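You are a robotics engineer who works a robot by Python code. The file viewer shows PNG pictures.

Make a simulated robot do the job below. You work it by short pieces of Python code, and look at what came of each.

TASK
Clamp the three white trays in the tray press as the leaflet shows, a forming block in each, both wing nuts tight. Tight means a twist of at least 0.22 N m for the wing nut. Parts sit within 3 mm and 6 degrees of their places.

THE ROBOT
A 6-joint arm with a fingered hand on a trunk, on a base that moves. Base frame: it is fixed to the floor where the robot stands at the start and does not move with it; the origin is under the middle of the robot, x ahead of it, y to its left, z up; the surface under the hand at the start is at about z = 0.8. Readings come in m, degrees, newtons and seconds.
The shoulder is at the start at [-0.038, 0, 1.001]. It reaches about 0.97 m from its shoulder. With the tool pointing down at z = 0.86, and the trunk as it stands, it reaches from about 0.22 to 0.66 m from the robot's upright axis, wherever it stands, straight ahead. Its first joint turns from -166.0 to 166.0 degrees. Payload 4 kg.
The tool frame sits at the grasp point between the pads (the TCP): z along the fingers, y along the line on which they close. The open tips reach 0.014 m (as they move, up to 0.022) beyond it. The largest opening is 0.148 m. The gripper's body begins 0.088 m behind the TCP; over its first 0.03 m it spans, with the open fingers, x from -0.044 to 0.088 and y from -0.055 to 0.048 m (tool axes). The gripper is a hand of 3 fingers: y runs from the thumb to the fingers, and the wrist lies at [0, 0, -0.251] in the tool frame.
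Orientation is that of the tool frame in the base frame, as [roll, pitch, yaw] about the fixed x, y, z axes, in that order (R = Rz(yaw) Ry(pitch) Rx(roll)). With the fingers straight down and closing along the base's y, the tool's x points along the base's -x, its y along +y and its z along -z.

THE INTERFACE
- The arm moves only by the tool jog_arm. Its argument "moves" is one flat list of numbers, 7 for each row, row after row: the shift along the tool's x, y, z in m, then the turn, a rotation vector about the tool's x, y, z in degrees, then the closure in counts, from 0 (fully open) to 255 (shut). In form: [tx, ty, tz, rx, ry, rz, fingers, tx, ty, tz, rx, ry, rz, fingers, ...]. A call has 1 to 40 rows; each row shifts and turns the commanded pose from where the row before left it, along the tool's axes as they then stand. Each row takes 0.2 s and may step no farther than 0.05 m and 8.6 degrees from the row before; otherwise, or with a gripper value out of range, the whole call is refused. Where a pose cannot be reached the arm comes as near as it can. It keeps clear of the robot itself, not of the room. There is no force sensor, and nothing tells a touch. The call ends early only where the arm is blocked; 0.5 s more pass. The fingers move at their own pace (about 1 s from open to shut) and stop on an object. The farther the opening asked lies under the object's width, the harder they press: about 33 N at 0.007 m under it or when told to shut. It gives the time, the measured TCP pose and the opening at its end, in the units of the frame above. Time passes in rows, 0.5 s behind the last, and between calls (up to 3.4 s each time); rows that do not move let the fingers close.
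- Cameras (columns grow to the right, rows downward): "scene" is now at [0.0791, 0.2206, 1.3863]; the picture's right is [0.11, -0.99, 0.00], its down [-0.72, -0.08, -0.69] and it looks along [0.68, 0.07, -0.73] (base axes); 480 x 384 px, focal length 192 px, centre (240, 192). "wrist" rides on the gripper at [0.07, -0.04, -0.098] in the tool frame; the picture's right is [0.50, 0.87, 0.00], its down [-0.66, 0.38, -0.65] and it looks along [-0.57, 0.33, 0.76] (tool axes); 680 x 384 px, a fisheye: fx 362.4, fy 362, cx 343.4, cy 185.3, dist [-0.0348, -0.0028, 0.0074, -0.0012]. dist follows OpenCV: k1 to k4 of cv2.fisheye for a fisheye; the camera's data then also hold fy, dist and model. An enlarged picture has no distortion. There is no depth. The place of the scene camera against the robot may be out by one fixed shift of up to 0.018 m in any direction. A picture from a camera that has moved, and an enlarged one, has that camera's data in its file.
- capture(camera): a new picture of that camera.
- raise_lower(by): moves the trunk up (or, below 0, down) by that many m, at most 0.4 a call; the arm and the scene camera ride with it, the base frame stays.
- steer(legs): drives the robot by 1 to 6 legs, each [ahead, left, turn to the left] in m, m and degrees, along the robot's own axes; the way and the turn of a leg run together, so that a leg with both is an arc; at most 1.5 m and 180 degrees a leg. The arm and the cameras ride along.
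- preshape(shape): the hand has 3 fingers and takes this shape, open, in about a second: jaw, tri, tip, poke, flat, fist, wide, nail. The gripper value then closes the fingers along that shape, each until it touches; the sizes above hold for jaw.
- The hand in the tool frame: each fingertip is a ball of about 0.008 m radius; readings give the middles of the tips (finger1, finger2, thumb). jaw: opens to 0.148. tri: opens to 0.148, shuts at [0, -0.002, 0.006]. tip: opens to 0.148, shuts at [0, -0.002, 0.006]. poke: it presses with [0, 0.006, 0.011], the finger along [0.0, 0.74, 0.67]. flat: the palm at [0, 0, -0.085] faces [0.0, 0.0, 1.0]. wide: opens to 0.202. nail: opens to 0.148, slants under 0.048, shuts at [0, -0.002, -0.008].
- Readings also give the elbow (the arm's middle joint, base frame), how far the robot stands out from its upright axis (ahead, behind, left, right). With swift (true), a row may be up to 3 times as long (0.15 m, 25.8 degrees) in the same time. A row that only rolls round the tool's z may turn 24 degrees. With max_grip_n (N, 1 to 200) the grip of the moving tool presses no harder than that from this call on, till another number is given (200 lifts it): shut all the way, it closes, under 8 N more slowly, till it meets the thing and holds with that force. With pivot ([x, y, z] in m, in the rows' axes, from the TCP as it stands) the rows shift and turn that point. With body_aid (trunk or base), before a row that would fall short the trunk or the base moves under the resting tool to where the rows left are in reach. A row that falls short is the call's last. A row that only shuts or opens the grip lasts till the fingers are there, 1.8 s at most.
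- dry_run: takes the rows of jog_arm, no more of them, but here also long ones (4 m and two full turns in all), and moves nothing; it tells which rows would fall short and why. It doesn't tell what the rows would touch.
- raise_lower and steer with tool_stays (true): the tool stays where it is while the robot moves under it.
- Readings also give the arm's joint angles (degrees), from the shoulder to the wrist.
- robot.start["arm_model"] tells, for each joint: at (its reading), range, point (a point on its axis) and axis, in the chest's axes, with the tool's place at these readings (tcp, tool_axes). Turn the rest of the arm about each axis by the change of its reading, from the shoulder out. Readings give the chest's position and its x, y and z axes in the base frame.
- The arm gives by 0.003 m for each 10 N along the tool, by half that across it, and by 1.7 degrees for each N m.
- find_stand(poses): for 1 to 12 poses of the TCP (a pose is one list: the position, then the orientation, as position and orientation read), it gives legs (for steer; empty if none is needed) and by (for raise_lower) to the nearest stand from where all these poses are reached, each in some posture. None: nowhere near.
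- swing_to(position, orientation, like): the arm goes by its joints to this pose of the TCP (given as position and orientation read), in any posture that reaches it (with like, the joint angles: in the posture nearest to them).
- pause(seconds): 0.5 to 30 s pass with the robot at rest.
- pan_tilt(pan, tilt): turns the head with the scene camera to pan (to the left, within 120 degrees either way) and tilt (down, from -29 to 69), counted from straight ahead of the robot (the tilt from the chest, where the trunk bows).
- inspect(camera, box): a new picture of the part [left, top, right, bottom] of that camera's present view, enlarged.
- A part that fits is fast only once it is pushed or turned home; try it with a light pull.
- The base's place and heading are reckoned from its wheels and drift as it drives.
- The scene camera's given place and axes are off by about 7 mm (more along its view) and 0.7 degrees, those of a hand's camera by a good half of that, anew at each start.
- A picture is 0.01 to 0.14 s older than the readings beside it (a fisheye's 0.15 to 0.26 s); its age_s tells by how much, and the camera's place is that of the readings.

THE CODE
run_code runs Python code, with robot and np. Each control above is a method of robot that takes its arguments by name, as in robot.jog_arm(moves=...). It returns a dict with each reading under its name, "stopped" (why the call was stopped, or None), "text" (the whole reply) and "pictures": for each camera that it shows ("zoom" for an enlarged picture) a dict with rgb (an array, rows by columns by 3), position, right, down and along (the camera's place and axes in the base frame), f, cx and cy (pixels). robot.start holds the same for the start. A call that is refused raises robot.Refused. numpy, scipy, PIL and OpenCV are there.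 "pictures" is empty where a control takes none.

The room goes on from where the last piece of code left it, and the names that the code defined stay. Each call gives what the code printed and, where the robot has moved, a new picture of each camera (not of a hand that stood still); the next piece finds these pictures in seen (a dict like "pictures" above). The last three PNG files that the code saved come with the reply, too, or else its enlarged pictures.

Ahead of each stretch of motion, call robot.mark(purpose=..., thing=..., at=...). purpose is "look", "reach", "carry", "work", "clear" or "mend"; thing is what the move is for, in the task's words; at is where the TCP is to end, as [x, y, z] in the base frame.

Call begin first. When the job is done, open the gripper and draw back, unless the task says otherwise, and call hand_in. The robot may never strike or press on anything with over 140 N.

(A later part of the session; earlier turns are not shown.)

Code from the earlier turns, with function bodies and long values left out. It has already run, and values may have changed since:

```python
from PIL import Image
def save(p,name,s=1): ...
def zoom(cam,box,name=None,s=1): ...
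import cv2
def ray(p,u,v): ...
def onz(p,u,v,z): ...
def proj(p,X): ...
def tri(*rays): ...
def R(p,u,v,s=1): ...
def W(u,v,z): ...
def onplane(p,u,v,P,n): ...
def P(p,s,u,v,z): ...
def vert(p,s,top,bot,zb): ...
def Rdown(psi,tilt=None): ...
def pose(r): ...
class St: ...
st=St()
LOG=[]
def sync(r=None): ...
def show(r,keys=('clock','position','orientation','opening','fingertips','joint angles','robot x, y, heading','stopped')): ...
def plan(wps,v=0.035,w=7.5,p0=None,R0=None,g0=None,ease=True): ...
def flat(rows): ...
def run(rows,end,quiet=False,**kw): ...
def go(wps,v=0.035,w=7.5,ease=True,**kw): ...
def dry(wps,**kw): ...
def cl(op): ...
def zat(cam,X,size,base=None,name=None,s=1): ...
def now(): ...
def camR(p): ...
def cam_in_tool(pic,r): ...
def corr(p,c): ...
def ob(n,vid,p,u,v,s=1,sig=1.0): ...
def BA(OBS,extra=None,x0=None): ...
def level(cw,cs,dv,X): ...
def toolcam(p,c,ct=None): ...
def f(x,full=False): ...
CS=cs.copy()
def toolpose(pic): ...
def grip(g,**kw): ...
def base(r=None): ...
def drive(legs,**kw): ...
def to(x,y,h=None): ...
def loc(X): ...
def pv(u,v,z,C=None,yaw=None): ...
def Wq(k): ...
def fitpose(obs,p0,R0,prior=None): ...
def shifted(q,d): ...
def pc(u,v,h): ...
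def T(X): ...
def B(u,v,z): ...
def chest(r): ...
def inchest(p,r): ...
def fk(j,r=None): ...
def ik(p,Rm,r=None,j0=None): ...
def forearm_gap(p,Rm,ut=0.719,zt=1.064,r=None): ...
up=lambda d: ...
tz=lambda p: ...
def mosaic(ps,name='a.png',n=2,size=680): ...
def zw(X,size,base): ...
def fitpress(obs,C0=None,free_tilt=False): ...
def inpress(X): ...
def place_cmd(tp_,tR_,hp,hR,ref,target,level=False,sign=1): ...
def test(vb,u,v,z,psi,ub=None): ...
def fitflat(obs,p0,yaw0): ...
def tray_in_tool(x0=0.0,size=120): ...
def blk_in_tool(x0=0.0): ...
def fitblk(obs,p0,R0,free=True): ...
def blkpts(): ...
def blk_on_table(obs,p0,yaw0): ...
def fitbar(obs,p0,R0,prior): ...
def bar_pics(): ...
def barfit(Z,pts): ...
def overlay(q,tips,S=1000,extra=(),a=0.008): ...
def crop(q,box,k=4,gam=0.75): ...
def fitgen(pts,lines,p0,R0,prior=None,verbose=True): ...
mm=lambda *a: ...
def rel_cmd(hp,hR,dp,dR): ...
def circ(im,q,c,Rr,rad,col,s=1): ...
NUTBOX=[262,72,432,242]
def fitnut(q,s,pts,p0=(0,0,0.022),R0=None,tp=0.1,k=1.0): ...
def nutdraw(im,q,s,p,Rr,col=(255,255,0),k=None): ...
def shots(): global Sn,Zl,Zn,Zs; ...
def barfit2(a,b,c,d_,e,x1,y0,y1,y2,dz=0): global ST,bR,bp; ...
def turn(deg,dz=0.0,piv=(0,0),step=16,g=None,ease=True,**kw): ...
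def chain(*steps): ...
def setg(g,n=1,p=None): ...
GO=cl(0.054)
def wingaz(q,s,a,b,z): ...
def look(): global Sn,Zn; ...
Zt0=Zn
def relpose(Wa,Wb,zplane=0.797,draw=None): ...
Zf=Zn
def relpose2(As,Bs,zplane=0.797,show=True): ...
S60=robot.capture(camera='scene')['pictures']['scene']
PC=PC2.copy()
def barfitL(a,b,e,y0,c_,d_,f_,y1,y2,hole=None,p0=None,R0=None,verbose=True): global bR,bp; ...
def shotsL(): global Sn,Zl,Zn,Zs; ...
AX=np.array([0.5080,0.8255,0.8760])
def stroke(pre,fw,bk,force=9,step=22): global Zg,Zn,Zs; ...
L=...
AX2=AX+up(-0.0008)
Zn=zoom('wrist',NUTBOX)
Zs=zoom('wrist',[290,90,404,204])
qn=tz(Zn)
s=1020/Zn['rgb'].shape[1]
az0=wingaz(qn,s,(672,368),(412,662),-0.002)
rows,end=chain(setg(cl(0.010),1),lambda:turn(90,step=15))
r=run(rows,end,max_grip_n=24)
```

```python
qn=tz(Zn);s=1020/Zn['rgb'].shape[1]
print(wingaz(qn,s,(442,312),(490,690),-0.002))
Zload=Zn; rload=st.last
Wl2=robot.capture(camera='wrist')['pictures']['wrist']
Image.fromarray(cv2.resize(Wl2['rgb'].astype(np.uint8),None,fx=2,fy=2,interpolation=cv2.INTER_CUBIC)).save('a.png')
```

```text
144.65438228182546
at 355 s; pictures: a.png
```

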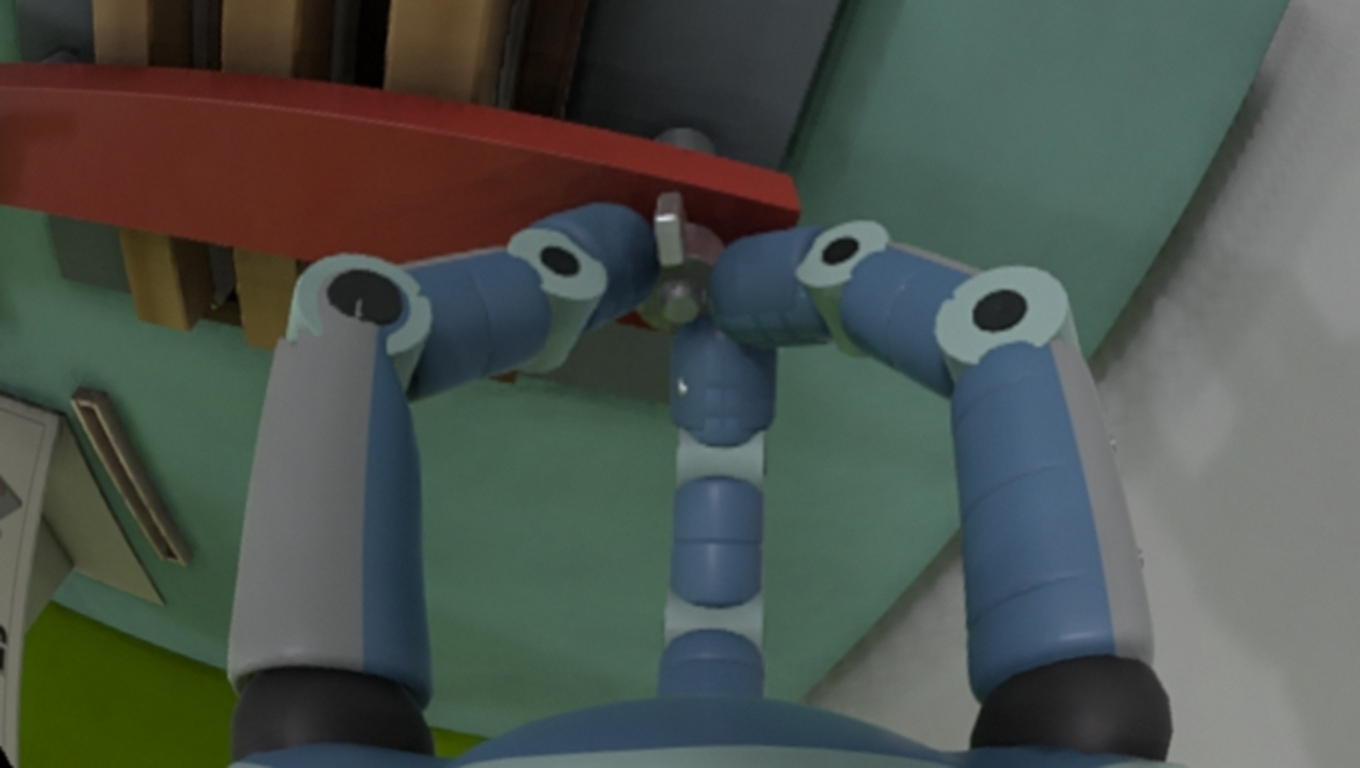

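```python
BX=[[0,170,130,300],[0,10,130,140],[130,0,260,130],[330,10,460,140],[0,270,114,384]]
ZL2=[zoom('wrist',b) for b in BX]
robot.mark(purpose='clear',thing='wing nut',at=[float(x) for x in st.p])
rows,end=chain(setg(GO,2))
r=run(rows,end)
Wr=robot.capture(camera='wrist')['pictures']['wrist']
ZR2=[zoom('wrist',b) for b in BX]
x=relpose2(ZL2,ZR2)
x2=relpose(Wl2,Wr)
Zn=zoom('wrist',NUTBOX);mosaic([Zn],'b.png',n=1,size=1020)
```

```text
{'clock': 356.9, 'position': [0.5082, 0.8255, 0.875], 'orientation': [180.0, 0.1, 154.8], 'opening': 0.0548, 'fingertips': [[0.0294, 0.0172, 0.0057], [-0.0319, 0.0185, 0.0061], [-0.0006, -0.035, 0.0064]], 'joint angles': [-52.0, 47.9, 0.0, 93.1, -5.2, 36.8, -7.7], 'robot x, y, heading': [0.1862, 0.389, 0.8], 'stopped': None}
  err mm [ 0.2  0.  -0.2] deg [-0.04 -0.09  0.1 ] 
100 rms 0.44 shift mm [-0.41 -2.6   1.1 ] turn deg [-0.01  0.08  2.33]
30 rms 0.24 shift mm [-0.31 -2.33  1.45] turn deg [0.2  0.11 2.34]
at 357 s; pictures: scene, wrist, b.png
```

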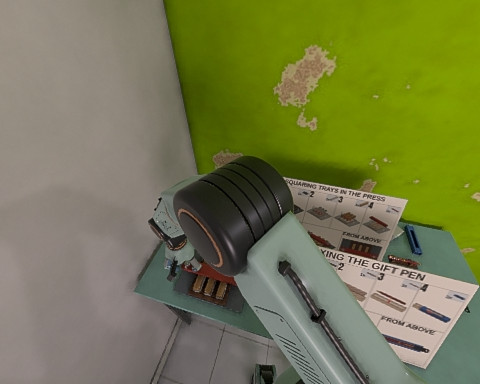

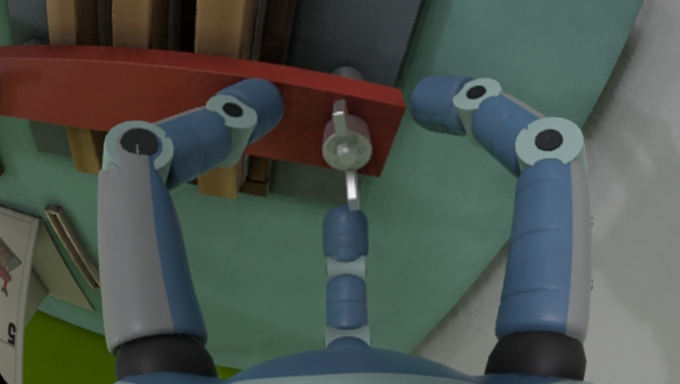

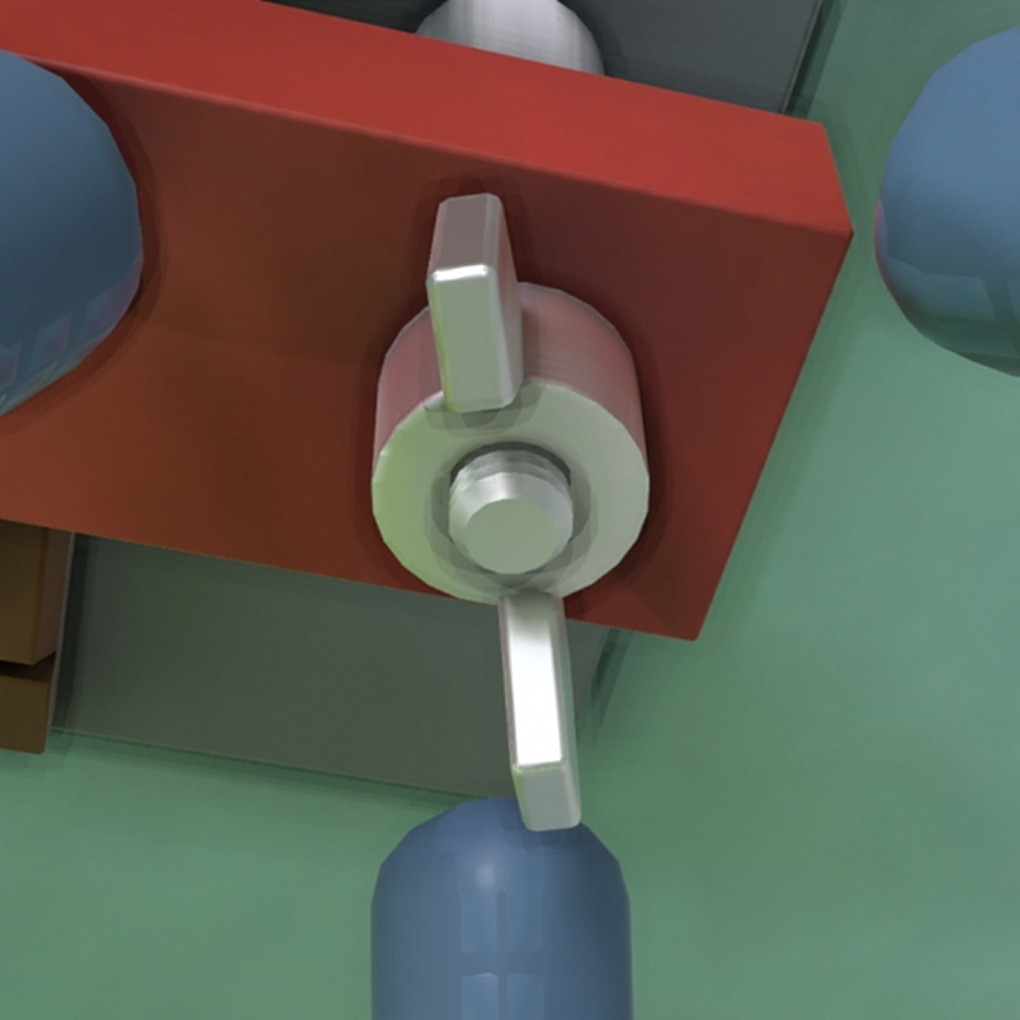

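```python
tgt=st.p+up(0.14)
rows,end=plan([(st.p+up(0.035),st.R,st.g),(tgt,st.R,0)],0.035,7.5)
print(np.round(rows,3))
print(robot.dry_run(moves=flat(rows))['text'])
```

```text
[[  0.      0.     -0.014   0.      0.      0.    162.   ]
 [  0.      0.     -0.028   0.      0.      0.    151.   ]
 [  0.      0.     -0.028   0.      0.      0.    108.   ]
 [  0.      0.     -0.028   0.      0.      0.     65.   ]
 [  0.      0.     -0.028   0.      0.      0.     22.   ]
 [  0.      0.     -0.014   0.      0.      0.      0.   ]]
every row is in reach
fingertips at the last pose, as now bent (base frame): [[0.488, 0.853, 1.009], [0.544, 0.828, 1.008], [0.493, 0.793, 1.008]]
at 357 s; pictures: scene, wrist
```

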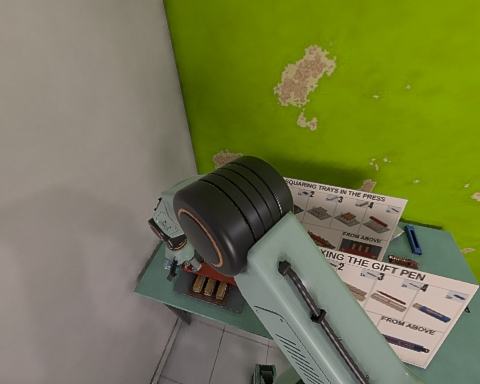

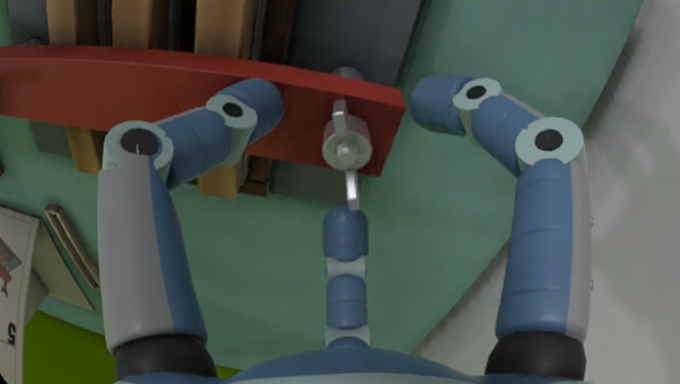

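```python
robot.mark(purpose='clear',thing='wing nut',at=[float(x) for x in tgt])
r=run(rows,end,max_grip_n=200)
Sn=zat('scene',PC+up(0.03),84,corr(S60,CS),'a.png',3)
Wz=robot.capture(camera='wrist')['pictures']['wrist']
Image.fromarray(cv2.resize(Wz['rgb'].astype(np.uint8),None,fx=2,fy=2,interpolation=cv2.INTER_CUBIC)).save('b.png')
```

```text
{'clock': 358.5, 'position': [0.5081, 0.8248, 1.0147], 'orientation': [180.0, 0.1, 154.8], 'opening': 0.1406, 'fingertips': [[0.0712, 0.0403, 0.0062], [-0.0715, 0.0406, 0.0057], [-0.0003, -0.0811, 0.0067]], 'joint angles': [-52.8, 34.0, 0.0, 91.6, -4.0, 52.0, -8.6], 'robot x, y, heading': [0.1863, 0.389, 0.8], 'stopped': None}
  err mm [ 0.1 -0.7 -0.5] deg [-0.04 -0.09  0.1 ]
at 359 s; pictures: scene, wrist, a.png, b.png
```

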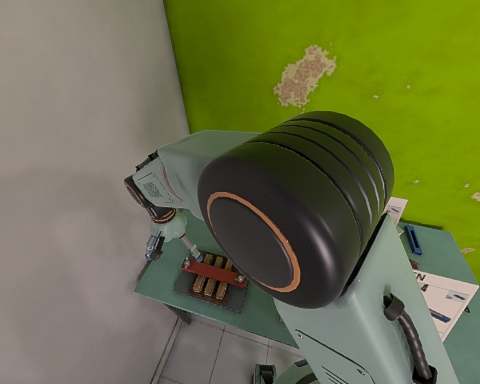

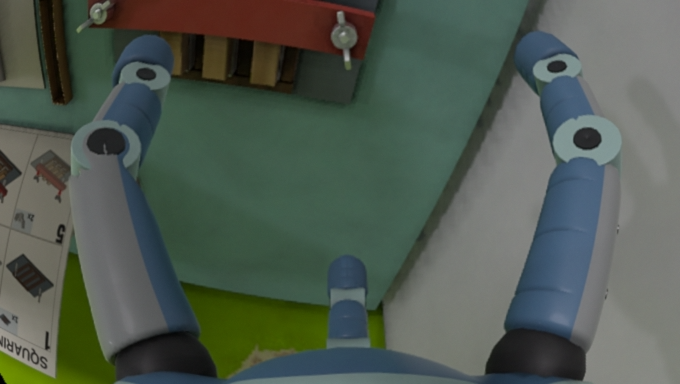

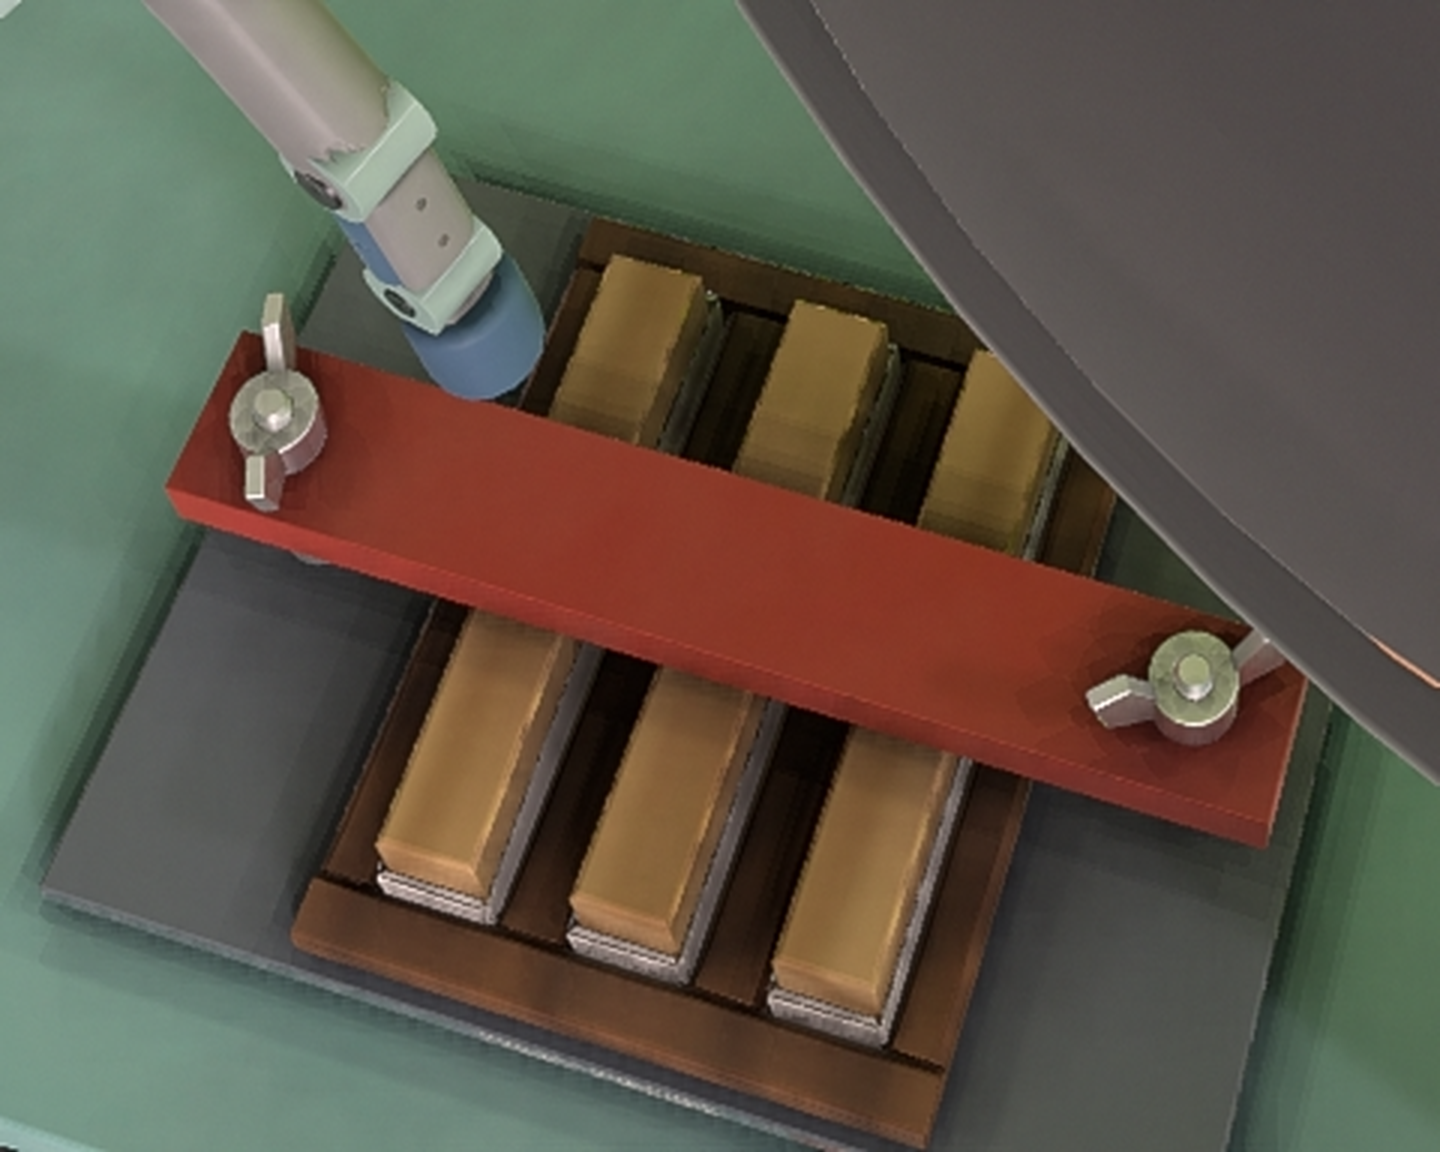

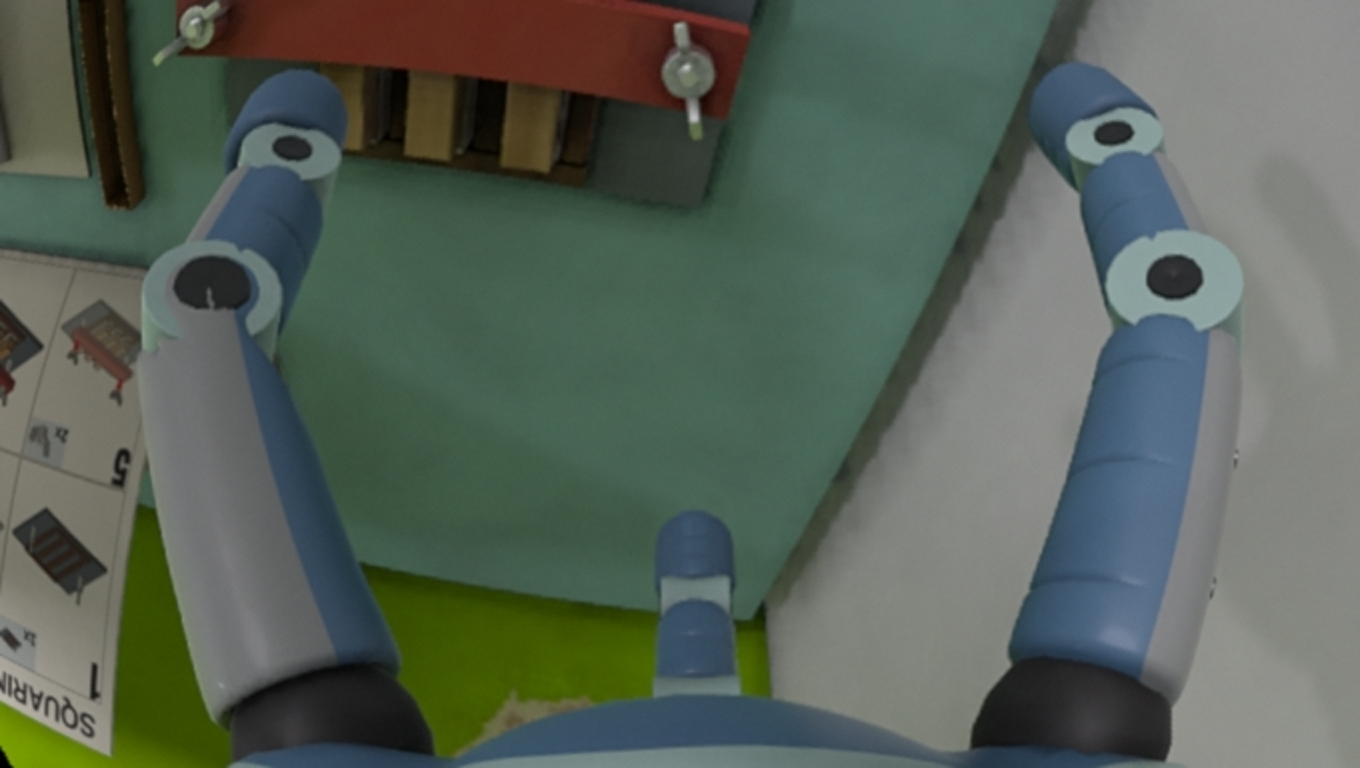

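```python
Za=zoom('wrist',[50,0,164,70]);Zb=zoom('wrist',[290,0,404,80])
Zc=zoom('scene',[370,190,480,370])
mosaic([Za,Zb][:1],'a.png',n=1,size=900);mosaic([Zb],'b.png',n=1,size=900)
im=np.hstack([cv2.resize(S60['rgb'].astype(np.uint8),None,fx=1.7,fy=1.7),cv2.resize(seen['scene']['rgb'].astype(np.uint8),None,fx=1.7,fy=1.7)])
Image.fromarray(im).save('c.png')
```

```text
at 359 s; pictures: a.png, b.png, c.png
```

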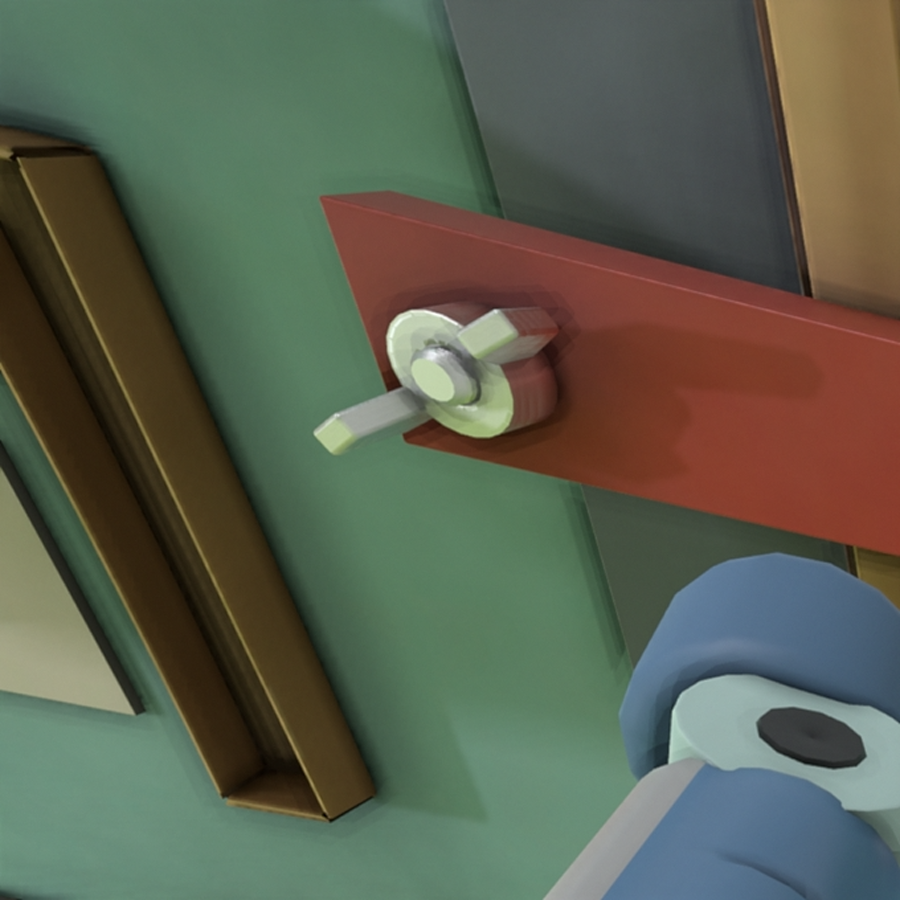

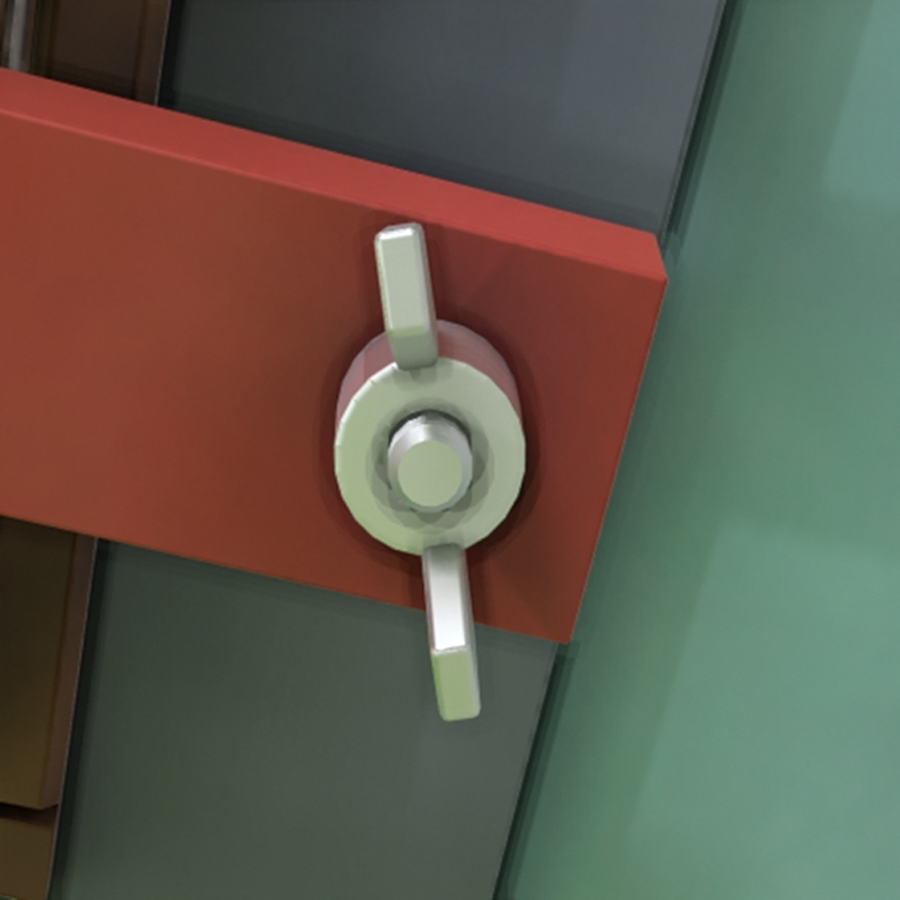

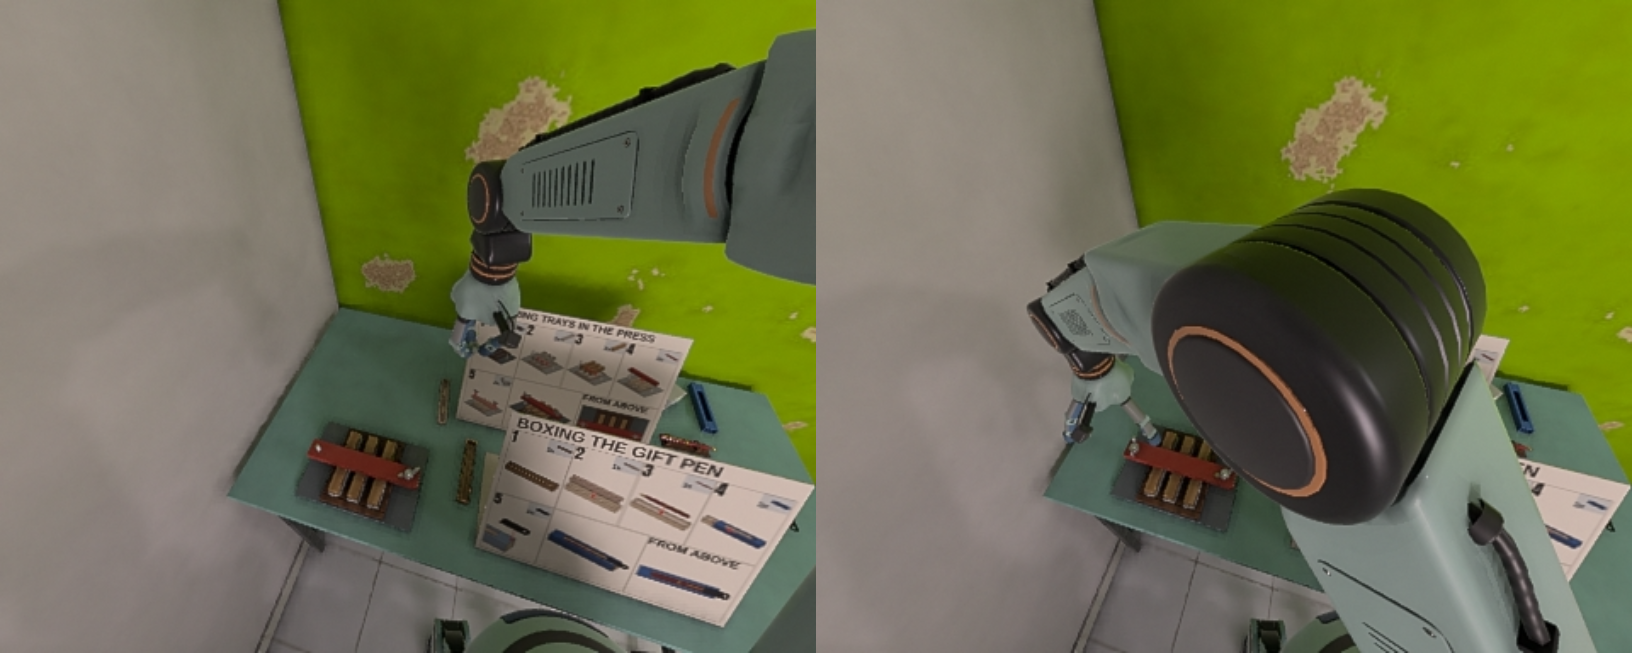

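Request:
hand_in()

```text
Handed in.
```

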